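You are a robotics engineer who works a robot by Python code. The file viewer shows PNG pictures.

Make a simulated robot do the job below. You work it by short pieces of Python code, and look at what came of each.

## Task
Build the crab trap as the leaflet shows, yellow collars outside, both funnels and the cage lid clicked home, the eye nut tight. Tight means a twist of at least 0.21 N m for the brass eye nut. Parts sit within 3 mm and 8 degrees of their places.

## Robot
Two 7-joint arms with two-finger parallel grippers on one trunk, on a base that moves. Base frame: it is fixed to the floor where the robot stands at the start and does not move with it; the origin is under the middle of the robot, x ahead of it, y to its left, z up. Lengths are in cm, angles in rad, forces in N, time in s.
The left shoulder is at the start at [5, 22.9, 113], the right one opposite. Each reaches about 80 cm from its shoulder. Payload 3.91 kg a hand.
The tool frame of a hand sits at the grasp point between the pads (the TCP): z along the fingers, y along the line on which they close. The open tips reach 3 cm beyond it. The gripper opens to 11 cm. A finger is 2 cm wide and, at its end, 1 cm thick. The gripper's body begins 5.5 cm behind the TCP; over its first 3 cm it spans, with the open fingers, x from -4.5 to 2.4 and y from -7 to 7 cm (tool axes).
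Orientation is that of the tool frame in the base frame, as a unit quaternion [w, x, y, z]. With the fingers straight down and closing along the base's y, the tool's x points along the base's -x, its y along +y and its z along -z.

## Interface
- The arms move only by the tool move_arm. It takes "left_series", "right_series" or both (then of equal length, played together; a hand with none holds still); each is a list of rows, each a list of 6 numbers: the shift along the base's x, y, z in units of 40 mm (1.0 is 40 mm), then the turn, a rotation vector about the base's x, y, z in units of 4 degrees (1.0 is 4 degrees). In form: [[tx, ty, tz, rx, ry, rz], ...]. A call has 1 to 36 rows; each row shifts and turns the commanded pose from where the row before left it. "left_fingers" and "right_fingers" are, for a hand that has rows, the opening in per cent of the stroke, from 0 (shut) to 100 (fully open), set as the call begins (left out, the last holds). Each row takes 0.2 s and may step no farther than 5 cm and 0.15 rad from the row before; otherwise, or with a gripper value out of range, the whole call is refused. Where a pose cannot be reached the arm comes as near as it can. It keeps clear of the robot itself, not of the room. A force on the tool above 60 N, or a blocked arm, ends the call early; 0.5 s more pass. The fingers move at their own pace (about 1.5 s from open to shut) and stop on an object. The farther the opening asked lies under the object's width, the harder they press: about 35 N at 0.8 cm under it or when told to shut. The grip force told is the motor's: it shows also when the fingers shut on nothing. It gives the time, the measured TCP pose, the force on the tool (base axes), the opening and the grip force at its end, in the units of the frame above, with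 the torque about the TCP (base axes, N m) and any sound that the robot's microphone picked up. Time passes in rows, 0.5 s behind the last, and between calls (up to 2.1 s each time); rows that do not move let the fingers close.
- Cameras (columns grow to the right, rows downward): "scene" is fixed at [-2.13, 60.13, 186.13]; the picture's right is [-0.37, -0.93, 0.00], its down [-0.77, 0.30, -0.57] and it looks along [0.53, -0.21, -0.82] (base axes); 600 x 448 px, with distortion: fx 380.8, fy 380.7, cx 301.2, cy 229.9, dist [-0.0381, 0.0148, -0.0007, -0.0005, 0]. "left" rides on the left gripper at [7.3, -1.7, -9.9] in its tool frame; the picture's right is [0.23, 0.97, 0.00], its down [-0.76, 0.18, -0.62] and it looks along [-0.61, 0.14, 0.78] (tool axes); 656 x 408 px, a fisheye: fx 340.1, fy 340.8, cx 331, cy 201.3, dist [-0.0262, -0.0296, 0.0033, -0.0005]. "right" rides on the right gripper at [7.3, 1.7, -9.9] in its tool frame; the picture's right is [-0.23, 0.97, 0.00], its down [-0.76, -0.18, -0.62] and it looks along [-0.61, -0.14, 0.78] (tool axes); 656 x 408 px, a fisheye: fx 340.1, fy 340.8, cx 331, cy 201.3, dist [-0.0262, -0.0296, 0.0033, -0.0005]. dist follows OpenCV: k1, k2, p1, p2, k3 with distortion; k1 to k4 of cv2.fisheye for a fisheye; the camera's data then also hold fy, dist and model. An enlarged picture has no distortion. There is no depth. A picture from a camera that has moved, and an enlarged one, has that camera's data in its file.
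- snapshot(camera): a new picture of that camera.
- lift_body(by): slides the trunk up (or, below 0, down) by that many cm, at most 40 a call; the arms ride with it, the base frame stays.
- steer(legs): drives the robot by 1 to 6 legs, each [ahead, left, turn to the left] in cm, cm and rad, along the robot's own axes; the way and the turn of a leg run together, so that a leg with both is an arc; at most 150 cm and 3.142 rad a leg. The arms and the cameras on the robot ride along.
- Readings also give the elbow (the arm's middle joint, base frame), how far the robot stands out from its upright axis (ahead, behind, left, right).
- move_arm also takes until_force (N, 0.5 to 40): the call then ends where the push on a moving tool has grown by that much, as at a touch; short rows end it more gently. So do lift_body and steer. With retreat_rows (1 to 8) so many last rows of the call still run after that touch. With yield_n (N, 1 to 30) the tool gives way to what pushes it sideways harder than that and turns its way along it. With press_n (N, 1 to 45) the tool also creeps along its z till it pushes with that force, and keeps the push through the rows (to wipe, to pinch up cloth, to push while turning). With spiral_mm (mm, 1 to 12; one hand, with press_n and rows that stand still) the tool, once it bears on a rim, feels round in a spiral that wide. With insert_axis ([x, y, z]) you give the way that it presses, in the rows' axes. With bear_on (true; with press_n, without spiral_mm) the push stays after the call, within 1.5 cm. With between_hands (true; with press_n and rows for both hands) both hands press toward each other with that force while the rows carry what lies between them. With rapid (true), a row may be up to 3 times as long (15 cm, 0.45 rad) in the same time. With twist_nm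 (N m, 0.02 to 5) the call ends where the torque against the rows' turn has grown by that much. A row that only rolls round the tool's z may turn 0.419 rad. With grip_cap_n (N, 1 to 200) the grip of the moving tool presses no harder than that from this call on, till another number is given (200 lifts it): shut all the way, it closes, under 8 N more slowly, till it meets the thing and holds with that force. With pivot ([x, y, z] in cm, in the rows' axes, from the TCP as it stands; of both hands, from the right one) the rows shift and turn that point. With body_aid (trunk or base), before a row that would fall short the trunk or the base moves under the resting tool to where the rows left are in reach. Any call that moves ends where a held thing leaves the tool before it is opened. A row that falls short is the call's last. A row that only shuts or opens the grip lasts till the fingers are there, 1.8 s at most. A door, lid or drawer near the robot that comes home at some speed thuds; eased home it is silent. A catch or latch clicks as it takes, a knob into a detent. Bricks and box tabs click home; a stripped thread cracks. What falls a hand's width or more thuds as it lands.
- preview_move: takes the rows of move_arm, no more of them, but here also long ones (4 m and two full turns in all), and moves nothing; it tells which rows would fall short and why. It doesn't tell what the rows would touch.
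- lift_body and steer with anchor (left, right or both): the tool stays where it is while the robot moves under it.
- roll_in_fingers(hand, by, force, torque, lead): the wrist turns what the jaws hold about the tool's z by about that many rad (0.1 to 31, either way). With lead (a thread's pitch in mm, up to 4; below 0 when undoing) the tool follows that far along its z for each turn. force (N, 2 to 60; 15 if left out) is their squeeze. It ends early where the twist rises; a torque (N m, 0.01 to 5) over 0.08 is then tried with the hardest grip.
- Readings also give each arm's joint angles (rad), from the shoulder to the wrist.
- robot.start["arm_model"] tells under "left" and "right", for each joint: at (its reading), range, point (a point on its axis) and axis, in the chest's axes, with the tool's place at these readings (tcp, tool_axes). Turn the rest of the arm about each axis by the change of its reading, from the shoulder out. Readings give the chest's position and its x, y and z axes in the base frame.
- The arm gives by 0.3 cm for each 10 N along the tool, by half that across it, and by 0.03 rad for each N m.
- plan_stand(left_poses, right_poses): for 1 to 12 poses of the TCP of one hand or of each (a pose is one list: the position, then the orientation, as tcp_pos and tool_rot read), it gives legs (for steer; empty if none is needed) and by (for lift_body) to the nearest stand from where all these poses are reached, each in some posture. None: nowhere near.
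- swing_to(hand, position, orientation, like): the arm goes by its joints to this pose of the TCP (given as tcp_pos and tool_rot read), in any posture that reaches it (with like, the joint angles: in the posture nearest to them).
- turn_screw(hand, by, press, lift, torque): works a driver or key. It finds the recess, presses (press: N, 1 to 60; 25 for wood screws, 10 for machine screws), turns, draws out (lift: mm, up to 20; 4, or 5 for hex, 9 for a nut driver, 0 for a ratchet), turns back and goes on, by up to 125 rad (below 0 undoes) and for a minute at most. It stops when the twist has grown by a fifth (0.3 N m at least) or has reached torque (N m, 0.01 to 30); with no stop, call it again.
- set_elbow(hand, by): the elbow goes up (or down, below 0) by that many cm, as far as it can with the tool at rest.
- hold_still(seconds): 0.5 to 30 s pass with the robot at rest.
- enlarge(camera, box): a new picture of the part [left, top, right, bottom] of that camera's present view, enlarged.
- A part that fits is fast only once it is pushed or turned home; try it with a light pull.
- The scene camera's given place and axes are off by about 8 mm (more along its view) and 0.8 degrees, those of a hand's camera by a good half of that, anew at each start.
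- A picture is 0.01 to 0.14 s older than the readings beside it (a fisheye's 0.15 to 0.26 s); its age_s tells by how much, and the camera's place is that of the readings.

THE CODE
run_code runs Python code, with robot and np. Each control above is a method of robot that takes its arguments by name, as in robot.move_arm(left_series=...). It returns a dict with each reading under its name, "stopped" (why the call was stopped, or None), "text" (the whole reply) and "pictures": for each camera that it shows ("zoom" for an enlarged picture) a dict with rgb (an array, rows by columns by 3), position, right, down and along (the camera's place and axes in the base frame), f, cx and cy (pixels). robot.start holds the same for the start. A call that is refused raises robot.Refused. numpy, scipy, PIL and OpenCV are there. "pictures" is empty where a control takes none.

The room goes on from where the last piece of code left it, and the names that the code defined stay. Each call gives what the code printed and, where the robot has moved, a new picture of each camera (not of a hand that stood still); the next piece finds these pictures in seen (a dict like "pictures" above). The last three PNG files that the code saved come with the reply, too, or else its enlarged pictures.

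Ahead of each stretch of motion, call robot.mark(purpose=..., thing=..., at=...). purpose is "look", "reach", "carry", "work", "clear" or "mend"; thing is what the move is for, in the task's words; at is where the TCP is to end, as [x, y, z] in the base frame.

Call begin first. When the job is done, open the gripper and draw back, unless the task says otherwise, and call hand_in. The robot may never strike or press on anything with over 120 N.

Request:
begin()

```text
The code runs in /workdir/runs/start0.
clock: 0.0
left_tcp_pos: [32.14, 26.34, 108.22]
left_tool_rot: [0.0, 0.0, 1.0, 0.001]
left_ft_force: [0.7, 0.2, 0.2]
left_moment: [0.0, 0.0, 0.02]
left_finger_gap: 11.01
left_gripper_force: 0.1
left_joint angles: [-0.257, 2.178, 0.583, 2.213, -0.948, 1.421, -2.292]
left_elbow: [11.0, 47.72, 130.61]
right_tcp_pos: [35.22, -1.42, 106.0]
right_tool_rot: [-0.001, -0.001, 1.0, 0.0]
right_ft_force: [0.5, 0.1, -0.8]
right_moment: [-0.01, -0.01, 0.01]
right_finger_gap: 10.98
right_gripper_force: 0.1
right_joint angles: [1.733, 0.318, -1.346, 1.89, -1.332, 1.778, -1.525]
right_elbow: [34.53, -30.73, 118.2]
trunk travel left (down, up): [-35.0, 15.3]
robot x, y, heading: [0.19, 0.08, -0.003]
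stands out: [41.1, 29.5, 55.1, 36.5]
chest position: [-0.03, 0.04, 112.95]
chest axes: [[1.0, 0.0, 0.0], [0.0, 1.0, 0.0], [0.0, 0.0, 1.0]]
at 0 s; pictures: scene, right, left
```

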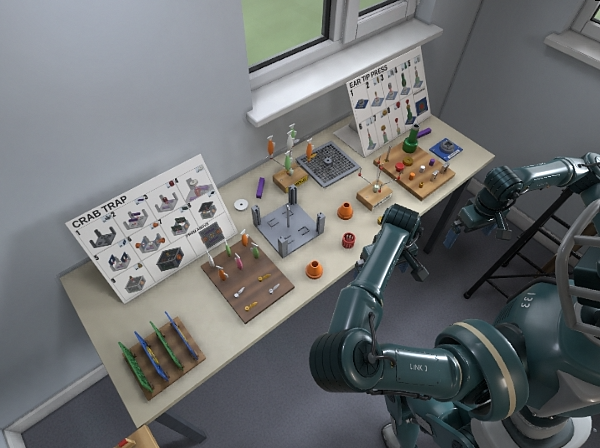

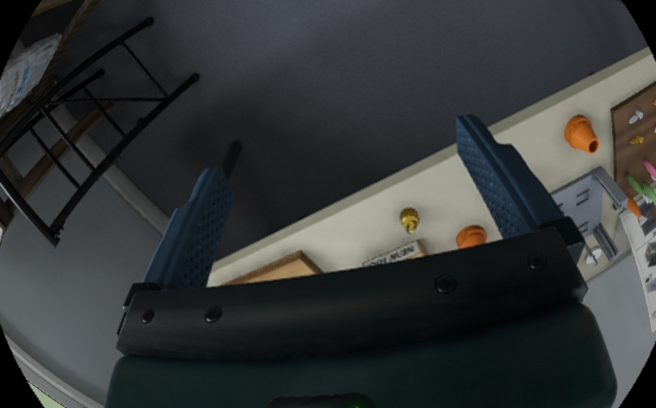

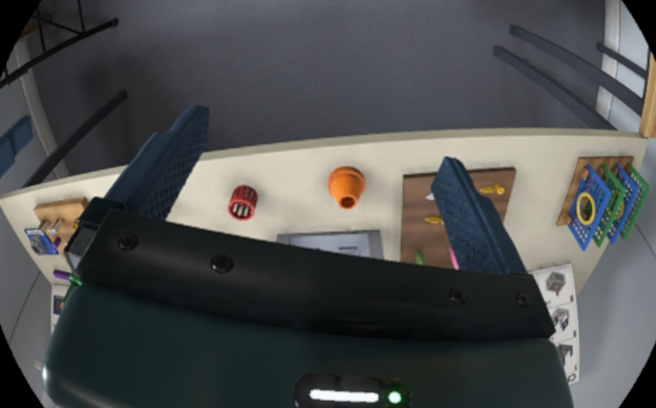

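```python
import os, json
print(os.getcwd(), os.listdir('.'))
print(robot.start.keys())
print(robot.start['arm_model'])
for k,v in robot.start['pictures'].items():
    print(k, {a:(b if a!='rgb' else b.shape) for a,b in v.items()})
from PIL import Image
def sv(p,name):
    Image.fromarray(np.asarray(p['rgb']).astype(np.uint8)).save(name)
r=robot.enlarge(camera='scene', box=[60,145,240,310])
print(r['text']); z=r['pictures']['zoom']; print({a:(b if a!='rgb' else b.shape) for a,b in z.items()})
sv(z,'leaf.png')
```

```text
/workdir/runs/start0 ['now.json', '.link', '.new', '.mark', '.shown', 'printed.txt', 'pics']
dict_keys(['stopped', 'text', 'clock', 'left_tcp_pos', 'left_tool_rot', 'left_ft_force', 'left_moment', 'left_finger_gap', 'left_gripper_force', 'left_joint angles', 'left_elbow', 'right_tcp_pos', 'right_tool_rot', 'right_ft_force', 'right_moment', 'right_finger_gap', 'right_gripper_force', 'right_joint angles', 'right_elbow', 'trunk travel left (down, up)', 'robot x, y, heading', 'stands out', 'chest position', 'chest axes', 'pictures', 'arm_model'])
{'left': {'at': [-0.25744, 2.17817, 0.58381, 2.21238, -0.94754, 1.42035, -2.29092], 'range': [[-1.15192, 2.96706], [-0.40143, 2.56563], [-2.56563, 2.56563], [0.03491, 2.51327], [-2.86234, 2.86234], [-2.00713, 2.00713], [-3.00197, 3.00197]], 'point': [[5.0, 16.46, 0.0], [5.0, 22.9, 0.0], [6.35, 30.54, 5.13], [11.35, 47.73, 17.56], [18.94, 41.53, 17.28], [32.24, 26.36, 14.22], [32.24, 26.36, 8.72]], 'axis': [[0.0, -1.0, 0.0], [0.9671, 0.0, -0.2546], [-0.1453, -0.8212, -0.5519], [0.3586, 0.4762, -0.8029], [-0.6519, 0.7434, 0.1498], [0.7519, 0.6593, -0.0002], [0.0, 0.0002, 1.0]], 'slides': [False, False, False, False, False, False, False], 'tcp': [32.24, 26.36, -4.78], 'tool_axes': [[-1.0, 0.0002, 0.0], [0.0002, 1.0, -0.0002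], [0.0, -0.0002, -1.0]]}, 'right': {'at': [1.73381, 0.318, -1.34582, 1.89089, -1.33238, 1.77884, -1.52507], 'range': [[-1.15192, 2.96706], [-0.40143, 2.56563], [-2.56563, 2.56563], [0.03491, 2.51327], [-2.86234, 2.86234], [-2.00713, 2.00713], [-3.00197, 3.00197]], 'point': [[5.0, -16.46, 0.0], [5.0, -22.9, 0.0], [13.72, -25.81, 1.43], [34.58, -30.74, 5.32], [36.11, -21.37, 7.77], [35.21, -1.43, 12.0], [35.21, -1.43, 6.5]], 'axis': [[0.0, -1.0, 0.0], [0.1623, 0.0, -0.9867], [0.9373, -0.3127, 0.1541], [-0.227, -0.2119, 0.9505], [-0.0439, 0.9773, 0.2074], [-0.999, -0.0448, -0.0001], [0.0001, 0.0008, -1.0]], 'slides': [False, False, False, False, False, False, False], 'tcp': [35.22, -1.42, -7.0], 'tool_axes': [[-1.0, 0.0008, -0.0001], [0.0008, 1.0, 0.0008], [0.0001, 0.0008, -1.0]]}}
scene {'position': array([ -2.13,  60.13, 186.13]), 'right': array([-0.3696, -0.9292,  0.    ]), 'down': array([-0.7666,  0.3049, -0.5652]), 'along': array([ 0.5251, -0.2089, -0.825 ]), 'f': 380.8, 'cx': 301.2, 'cy': 229.9, 'fy': 380.7, 'dist': array([-0.0381,  0.0148, -0.0007, -0.0005,  0.    ]), 'model': 'radial', 'age_s': 0.113, 'rgb': (448, 600, 3)}
right {'position': array([2.7880e+01, 8.0000e-02, 1.1592e+02]), 'right': array([2.287e-01, 9.735e-01, 4.000e-04]), 'down': array([ 0.762 , -0.1793,  0.6223]), 'along': array([ 0.6059, -0.1419, -0.7828]), 'f': 340.1, 'cx': 331.0, 'cy': 201.3, 'fy': 340.8, 'dist': array([-0.0262, -0.0296,  0.0033, -0.0005]), 'model': 'fisheye', 'age_s': 0.155, 'rgb': (408, 656, 3)}
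left {'position': array([ 24.9 ,  24.71, 118.07]), 'right': array([-2.274e-01,  9.738e-01,  6.000e-04]), 'down': array([0.7614, 0.1775, 0.6235]), 'along': array([ 0.6071,  0.1423, -0.7818]), 'f': 340.1, 'cx': 331.0, 'cy': 201.3, 'fy': 340.8, 'dist': array([-0.0262, -0.0296,  0.0033, -0.0005]), 'model': 'fisheye', 'age_s': 0.218, 'rgb': (408, 656, 3)}
2.67 times; it has an f, cx and cy of its own
{'position': array([ -2.13,  60.13, 186.13]), 'right': array([-0.3696, -0.9292,  0.    ]), 'down': array([-0.7666,  0.3049, -0.5652]), 'along': array([ 0.5251, -0.2089, -0.825 ]), 'f': 1016.9, 'cx': 708.2, 'cy': 229.4, 'age_s': 0.113, 'rgb': (447, 600, 3)}
at 0 s; pictures: leaf.png
```

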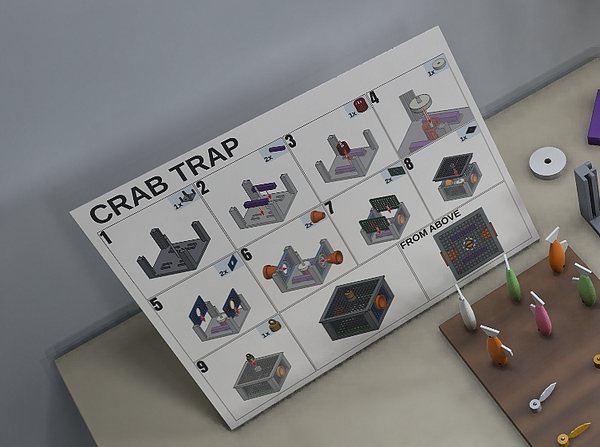

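```python
def zoom(cam,box,name,up=1):
    r=robot.enlarge(camera=cam, box=list(box))
    z=r['pictures']['zoom']
    im=Image.fromarray(np.asarray(z['rgb']).astype(np.uint8))
    if up!=1: im=im.resize((int(im.width*up),int(im.height*up)),Image.BICUBIC)
    im.save(name)
    return z
zoom('scene',[80,190,160,250],'a.png',2)
zoom('scene',[140,160,220,220],'b.png',2)
zoom('scene',[100,235,180,295],'c.png',2)
```

```text
at 0 s; pictures: a.png, b.png, c.png
```

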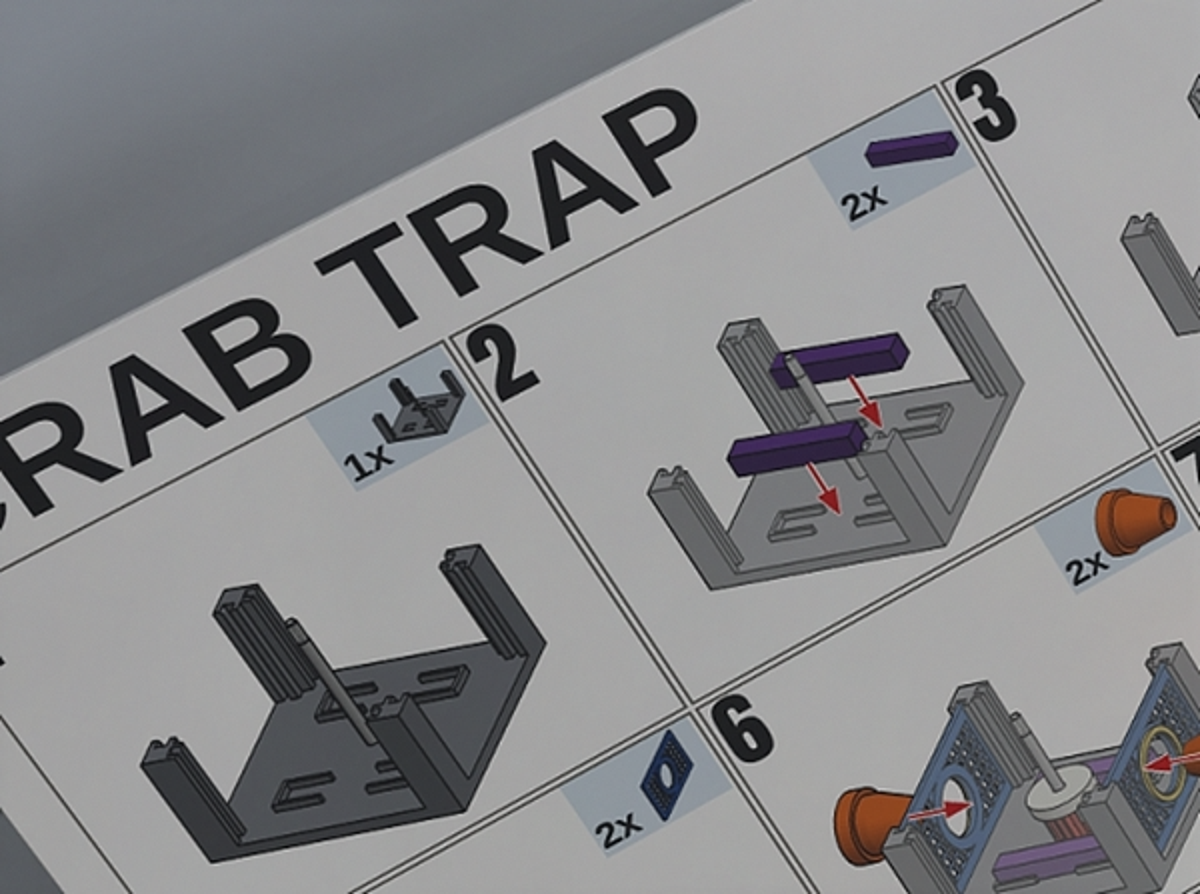

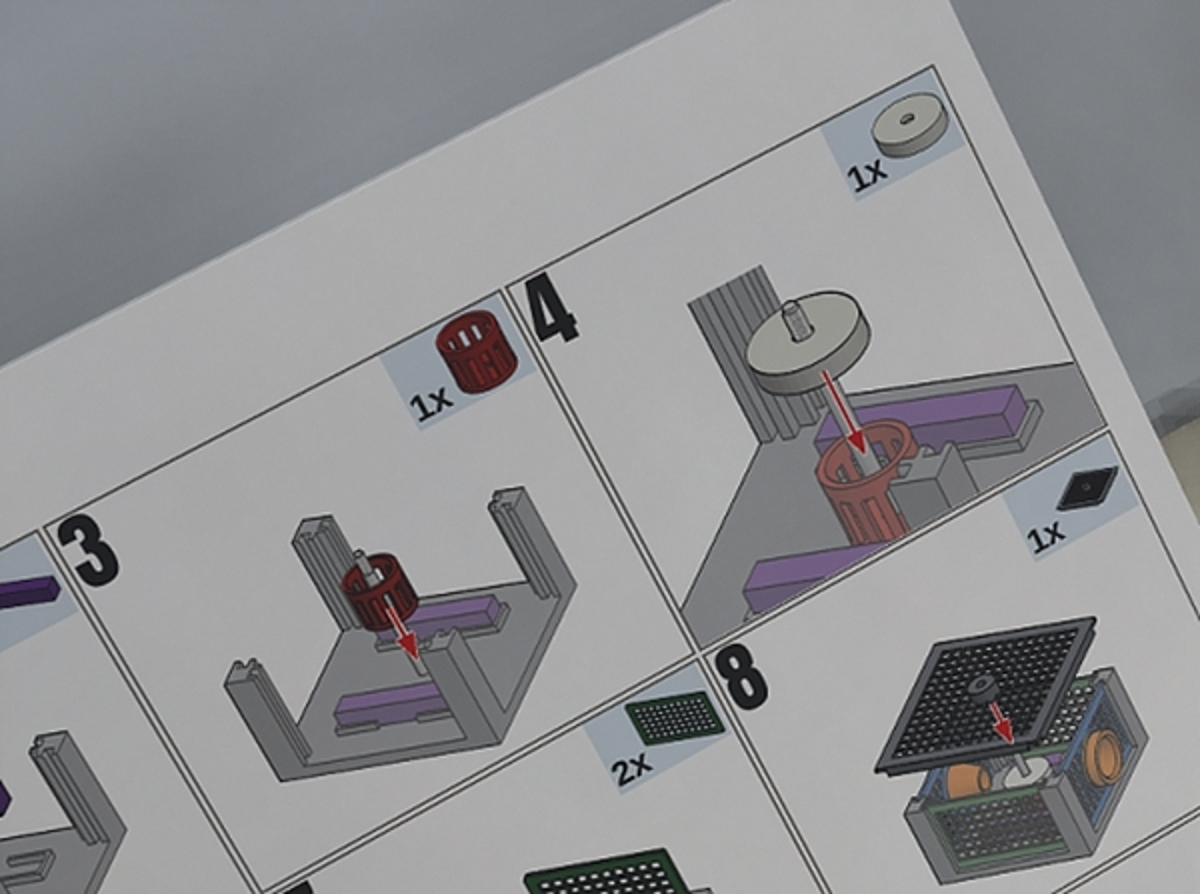

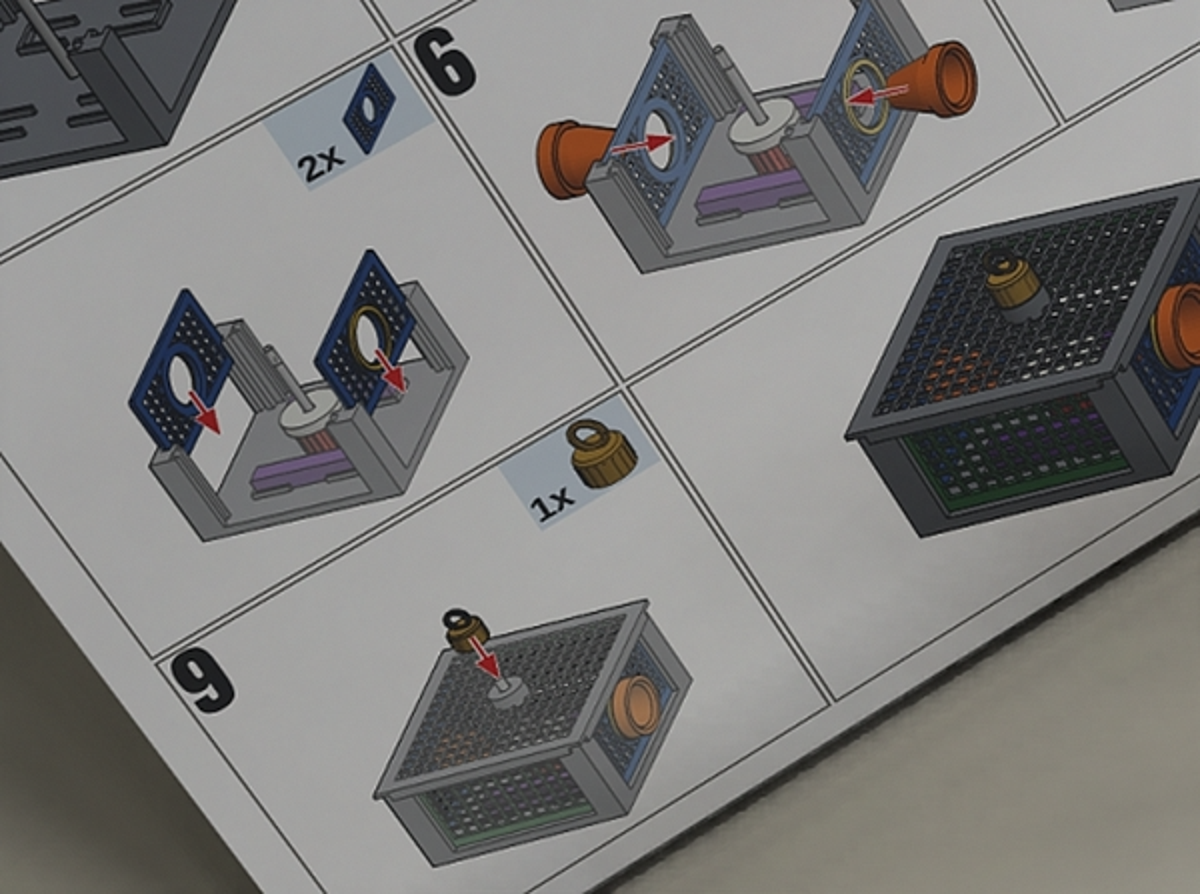

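```python
zoom('scene',[155,200,235,260],'a.png',2)
zoom('scene',[225,130,405,290],'b.png',2)
zoom('scene',[110,300,220,410],'c.png',2)
```

```text
at 0 s; pictures: a.png, b.png, c.png
```

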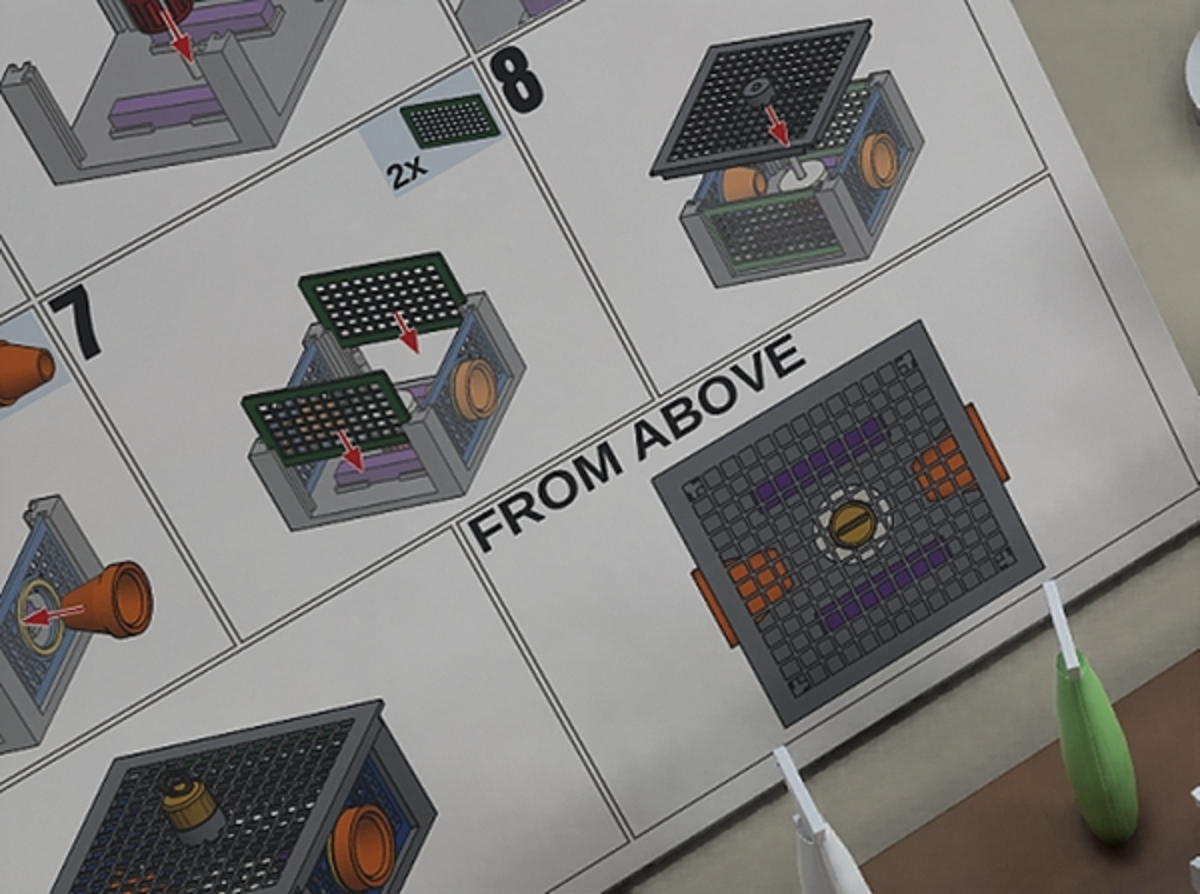

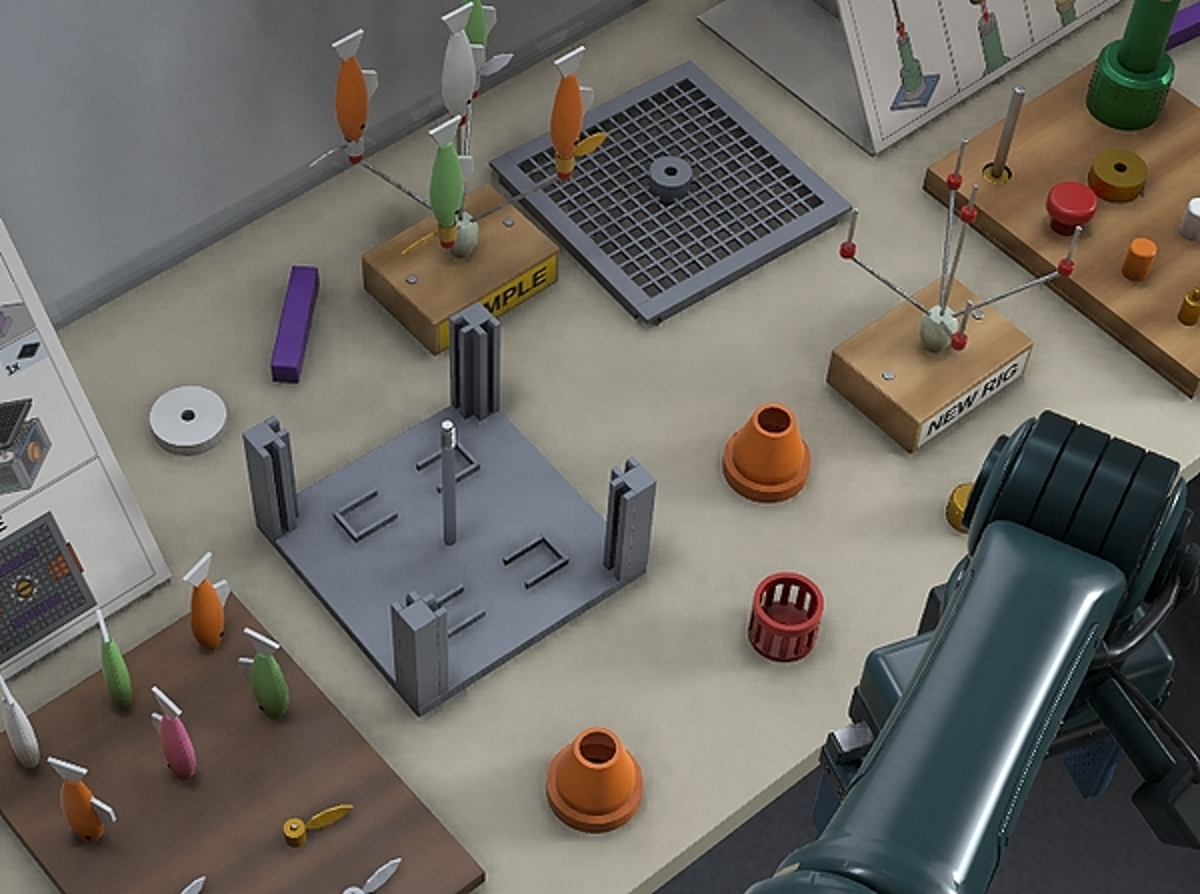

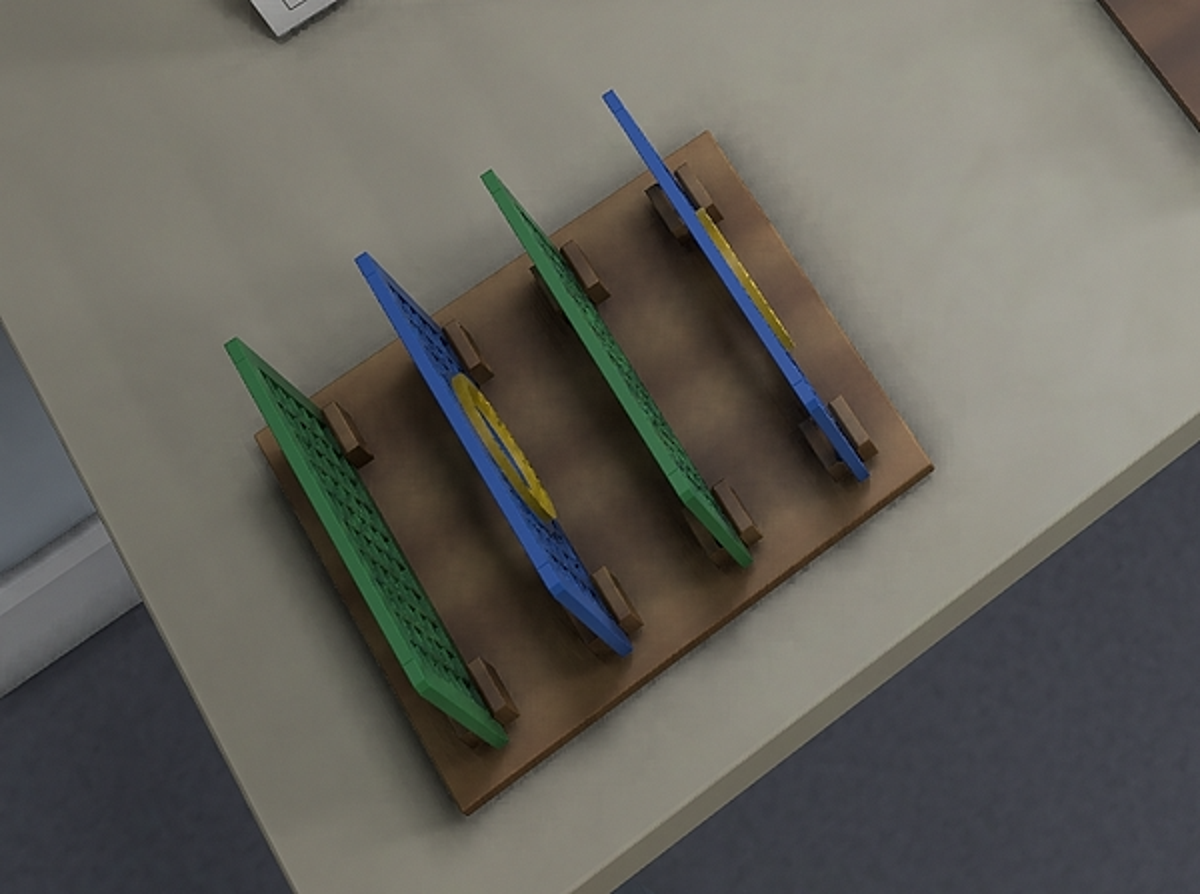

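```python
zoom('scene',[370,100,490,210],'a.png',2)
zoom('left',[200,140,420,280],'b.png',2)
zoom('right',[350,100,656,300],'c.png',2)
```

```text
at 0 s; pictures: a.png, b.png, c.png
```

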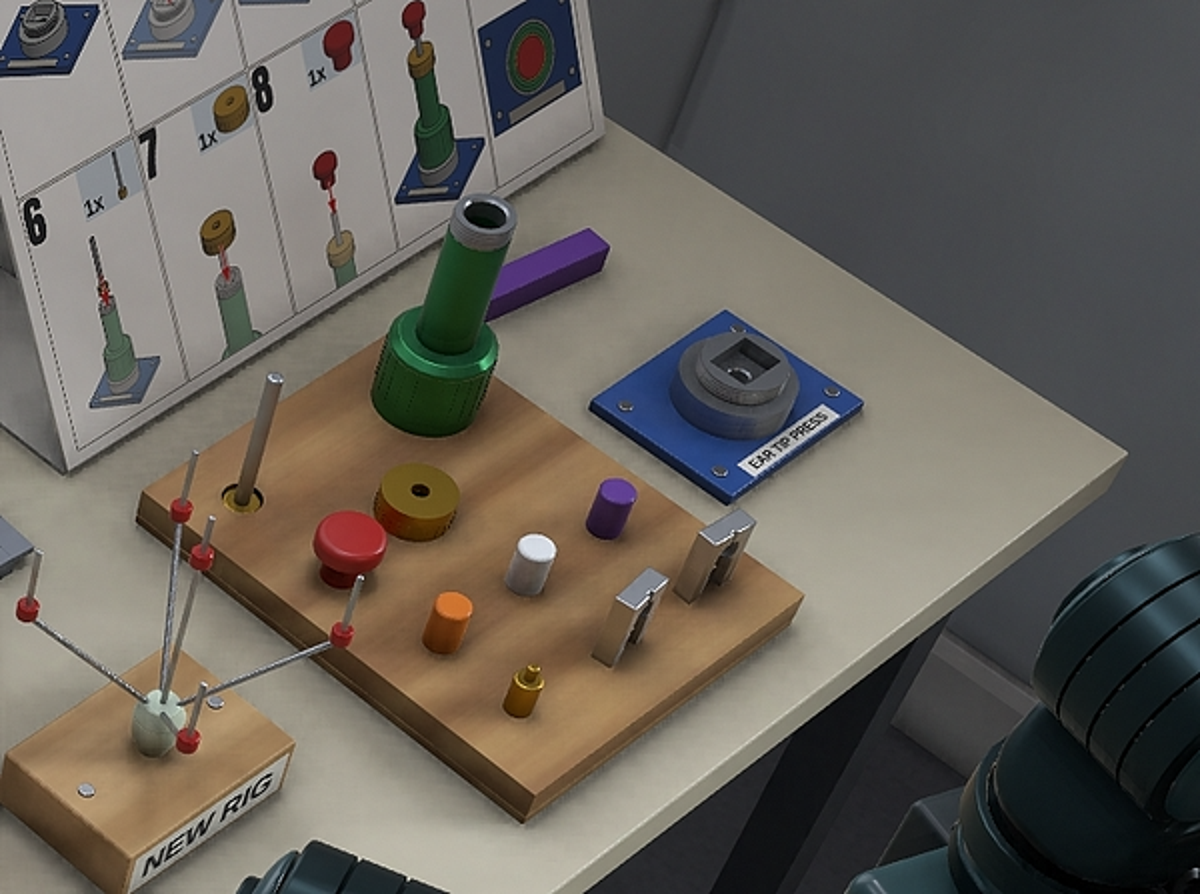

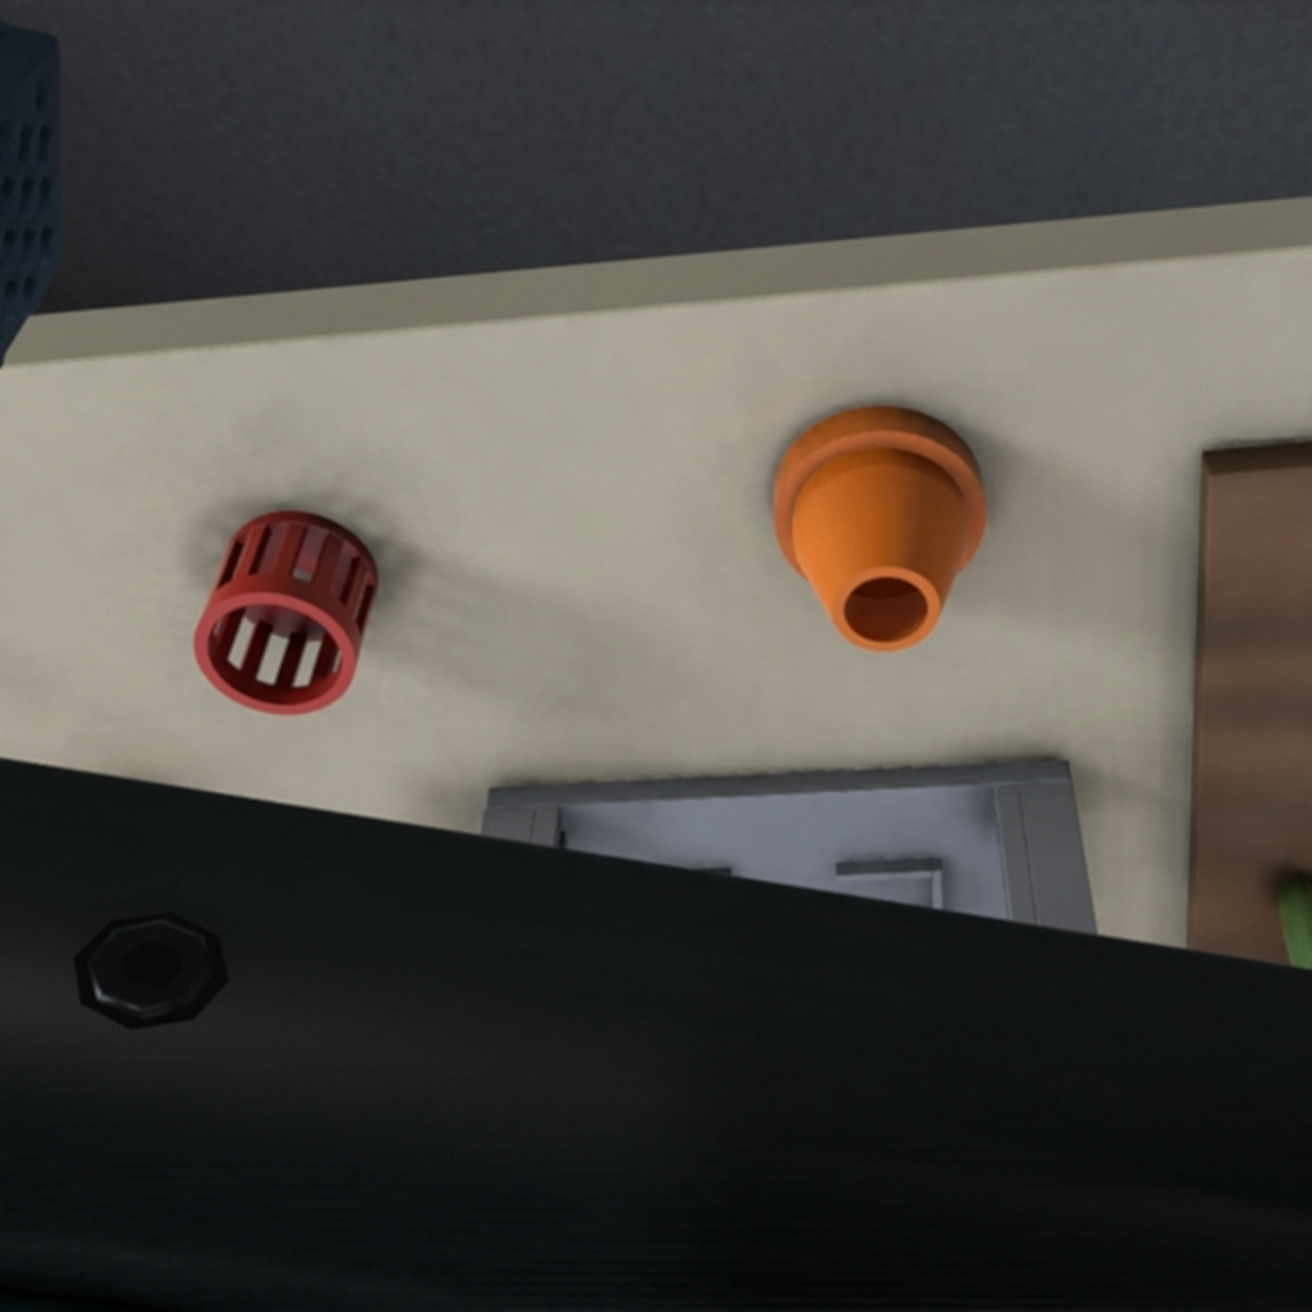

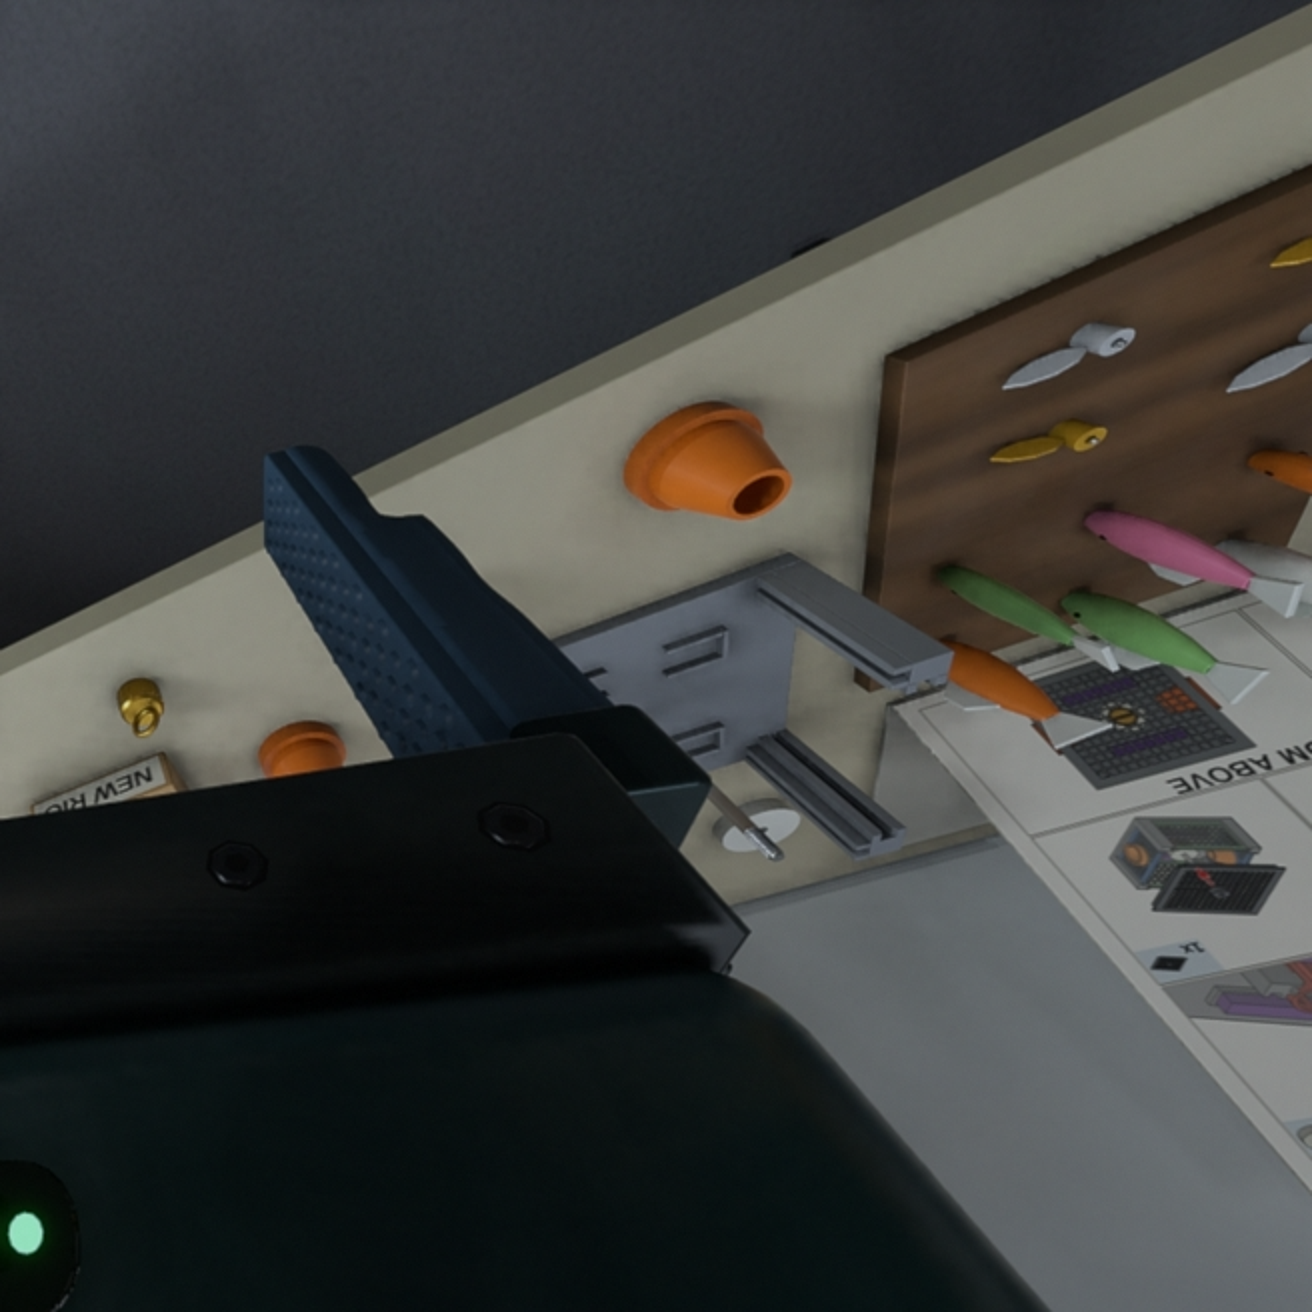

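```python
import cv2
from scipy.spatial.transform import Rotation as Rot
from scipy.optimize import least_squares
from PIL import ImageDraw
np.set_printoptions(precision=3, suppress=True, linewidth=160)
Z={}
def zoom(cam,box,name,up=1.5,save=True):
    r=robot.enlarge(camera=cam, box=[float(b) for b in box])
    z=dict(r['pictures']['zoom']); z['up']=up; z['cam']=cam
    Z[name]=z
    if save: show(z,name)
    return z
def show(z,name,marks=None,lines=None,up=None):
    up=up or z.get('up',1)
    im=Image.fromarray(np.asarray(z['rgb']).astype(np.uint8))
    if up!=1: im=im.resize((int(round(im.width*up)),int(round(im.height*up))),Image.BICUBIC)
    d=ImageDraw.Draw(im)
    if marks is not None:
        for P in marks:
            u=(proj(z,P)+0.5)*up-0.5
            d.line([u[0]-5,u[1],u[0]+5,u[1]],fill=(255,0,255)); d.line([u[0],u[1]-5,u[0],u[1]+5],fill=(255,0,255))
    if lines is not None:
        for L in lines:
            L=np.asarray(L,float)
            pts=[tuple((proj(z,P)+0.5)*up-0.5) for P in L]
            d.line(pts,fill=(0,255,255))
    im.save(name+'.png')
def axes(c):
    R=np.array([c['right'],c['down'],c['along']],float).T
    U,S,Vt=np.linalg.svd(R); return U@Vt
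def proj(c,P):
    v=axes(c).T@(np.asarray(P,float)-np.asarray(c['position']))
    m=c.get('model'); f=c['f']; fy=c.get('fy',f)
    if m is None: x,y=v[0]/v[2],v[1]/v[2]
    elif m=='fisheye':
        r=np.hypot(v[0],v[1]); th=np.arctan2(r,v[2]); k=c['dist']
        td=th*(1+k[0]*th**2+k[1]*th**4+k[2]*th**6+k[3]*th**8)
        x,y=v[0]/max(r,1e-9)*td,v[1]/max(r,1e-9)*td
    else:
        x0,y0=v[0]/v[2],v[1]/v[2]; k=c['dist']; r2=x0*x0+y0*y0
        s=1+k[0]*r2+k[1]*r2**2+k[4]*r2**3
        x=x0*s+2*k[2]*x0*y0+k[3]*(r2+2*x0*x0); y=y0*s+k[2]*(r2+2*y0*y0)+2*k[3]*x0*y0
    return np.array([c['cx']+f*x,c['cy']+fy*y])
def rayc(c,uv,shown=True):
    up=c.get('up',1) if shown else 1
    u,v=(np.asarray(uv,float)+0.5)/up-0.5
    m=c.get('model'); f=c['f']; fy=c.get('fy',f)
    x,y=(u-c['cx'])/f,(v-c['cy'])/fy
    if m is None: d=np.array([x,y,1.])
    elif m=='fisheye':
        td=np.hypot(x,y); th=td;k=c['dist']
        for _ in range(30): th=td/(1+k[0]*th**2+k[1]*th**4+k[2]*th**6+k[3]*th**8)
        d=np.array([x/max(td,1e-9)*np.sin(th),y/max(td,1e-9)*np.sin(th),np.cos(th)])
    else:
        K=np.array([[f,0,c['cx']],[0,fy,c['cy']],[0,0,1]])
        p=cv2.undistortPoints(np.array([[[u,v]]]),K,np.asarray(c['dist']))[0,0]; d=np.array([p[0],p[1],1.])
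    return d/np.linalg.norm(d)
def ray(c,uv,shown=True):
    return np.asarray(c['position'],float), axes(c)@rayc(c,uv,shown)
def onz(c,uv,z,shown=True):
    o,d=ray(c,uv,shown); return o+d*(z-o[2])/d[2]
def tri(obs):
    A=np.zeros((3,3));b=np.zeros(3);rs=[ray(c,uv) for c,uv in obs]
    for o,d in rs:
        M=np.eye(3)-np.outer(d,d);A+=M;b+=M@o
    P=np.linalg.solve(A,b)
    return P,[round(float(np.linalg.norm(np.cross(P-o,d))),2) for o,d in rs]
zoom('scene',[243,180,335,262],'s_base',2)
zoom('left',[200,140,420,280],'l0',2,save=False)
zoom('right',[350,100,656,300],'r0',2,save=False)
zoom('scene',[225,130,405,290],'s_all',2,save=False)
zoom('scene',[110,300,220,410],'s_rack',2,save=False)
zoom('scene',[370,100,490,210],'s_right',2,save=False)
zoom('left',[540,130,656,270],'l0rack',2)
zoom('scene',[295,195,385,285],'s_fun',2)
for k in Z: print(k,{a:(b if a!='rgb' else b.shape) for a,b in Z[k].items()})
```

```text
s_base {'position': array([ -2.13,  60.13, 186.13]), 'right': array([-0.37 , -0.929,  0.   ]), 'down': array([-0.767,  0.305, -0.565]), 'along': array([ 0.525, -0.209, -0.825]), 'f': 2071.3, 'cx': 366.4, 'cy': 271.7, 'age_s': 0.113, 'rgb': (447, 600, 3), 'up': 2, 'cam': 'scene'}
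l0 {'position': array([ 24.9 ,  24.71, 118.07]), 'right': array([-0.227,  0.974,  0.001]), 'down': array([0.761, 0.177, 0.624]), 'along': array([ 0.607,  0.142, -0.782]), 'f': 950.4, 'cx': 395.6, 'cy': 300.9, 'age_s': 0.218, 'rgb': (656, 656, 3), 'up': 2, 'cam': 'left'}
r0 {'position': array([ 27.88,   0.08, 115.92]), 'right': array([0.229, 0.974, 0.   ]), 'down': array([ 0.762, -0.179,  0.622]), 'along': array([ 0.606, -0.142, -0.783]), 'f': 388.5, 'cx': -21.9, 'cy': 331.1, 'age_s': 0.155, 'rgb': (656, 656, 3), 'up': 2, 'cam': 'right'}
s_all {'position': array([ -2.13,  60.13, 186.13]), 'right': array([-0.37 , -0.929,  0.   ]), 'down': array([-0.767,  0.305, -0.565]), 'along': array([ 0.525, -0.209, -0.825]), 'f': 1058.4, 'cx': 261.0, 'cy': 278.8, 'age_s': 0.113, 'rgb': (447, 600, 3), 'up': 2, 'cam': 'scene'}
s_rack {'position': array([ -2.13,  60.13, 186.13]), 'right': array([-0.37 , -0.929,  0.   ]), 'down': array([-0.767,  0.305, -0.565]), 'along': array([ 0.525, -0.209, -0.825]), 'f': 1509.4, 'cx': 846.1, 'cy': -279.1, 'age_s': 0.113, 'rgb': (447, 600, 3), 'up': 2, 'cam': 'scene'}
s_right {'position': array([ -2.13,  60.13, 186.13]), 'right': array([-0.37 , -0.929,  0.   ]), 'down': array([-0.767,  0.305, -0.565]), 'along': array([ 0.525, -0.209, -0.825]), 'f': 1525.4, 'cx': -221.0, 'cy': 526.4, 'age_s': 0.113, 'rgb': (447, 600, 3), 'up': 2, 'cam': 'scene'}
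l0rack {'position': array([ 24.9 ,  24.71, 118.07]), 'right': array([-0.227,  0.974,  0.001]), 'down': array([0.761, 0.177, 0.624]), 'along': array([ 0.607,  0.142, -0.782]), 'f': 694.3, 'cx': -499.5, 'cy': 333.0, 'age_s': 0.218, 'rgb': (656, 656, 3), 'up': 2, 'cam': 'left'}
s_fun {'position': array([ -2.13,  60.13, 186.13]), 'right': array([-0.37 , -0.929,  0.   ]), 'down': array([-0.767,  0.305, -0.565]), 'along': array([ 0.525, -0.209, -0.825]), 'f': 1886.1, 'cx': 107.1, 'cy': 173.0, 'age_s': 0.113, 'rgb': (447, 600, 3), 'up': 2, 'cam': 'scene'}
at 0 s; pictures: s_base.png, l0rack.png, s_fun.png
```

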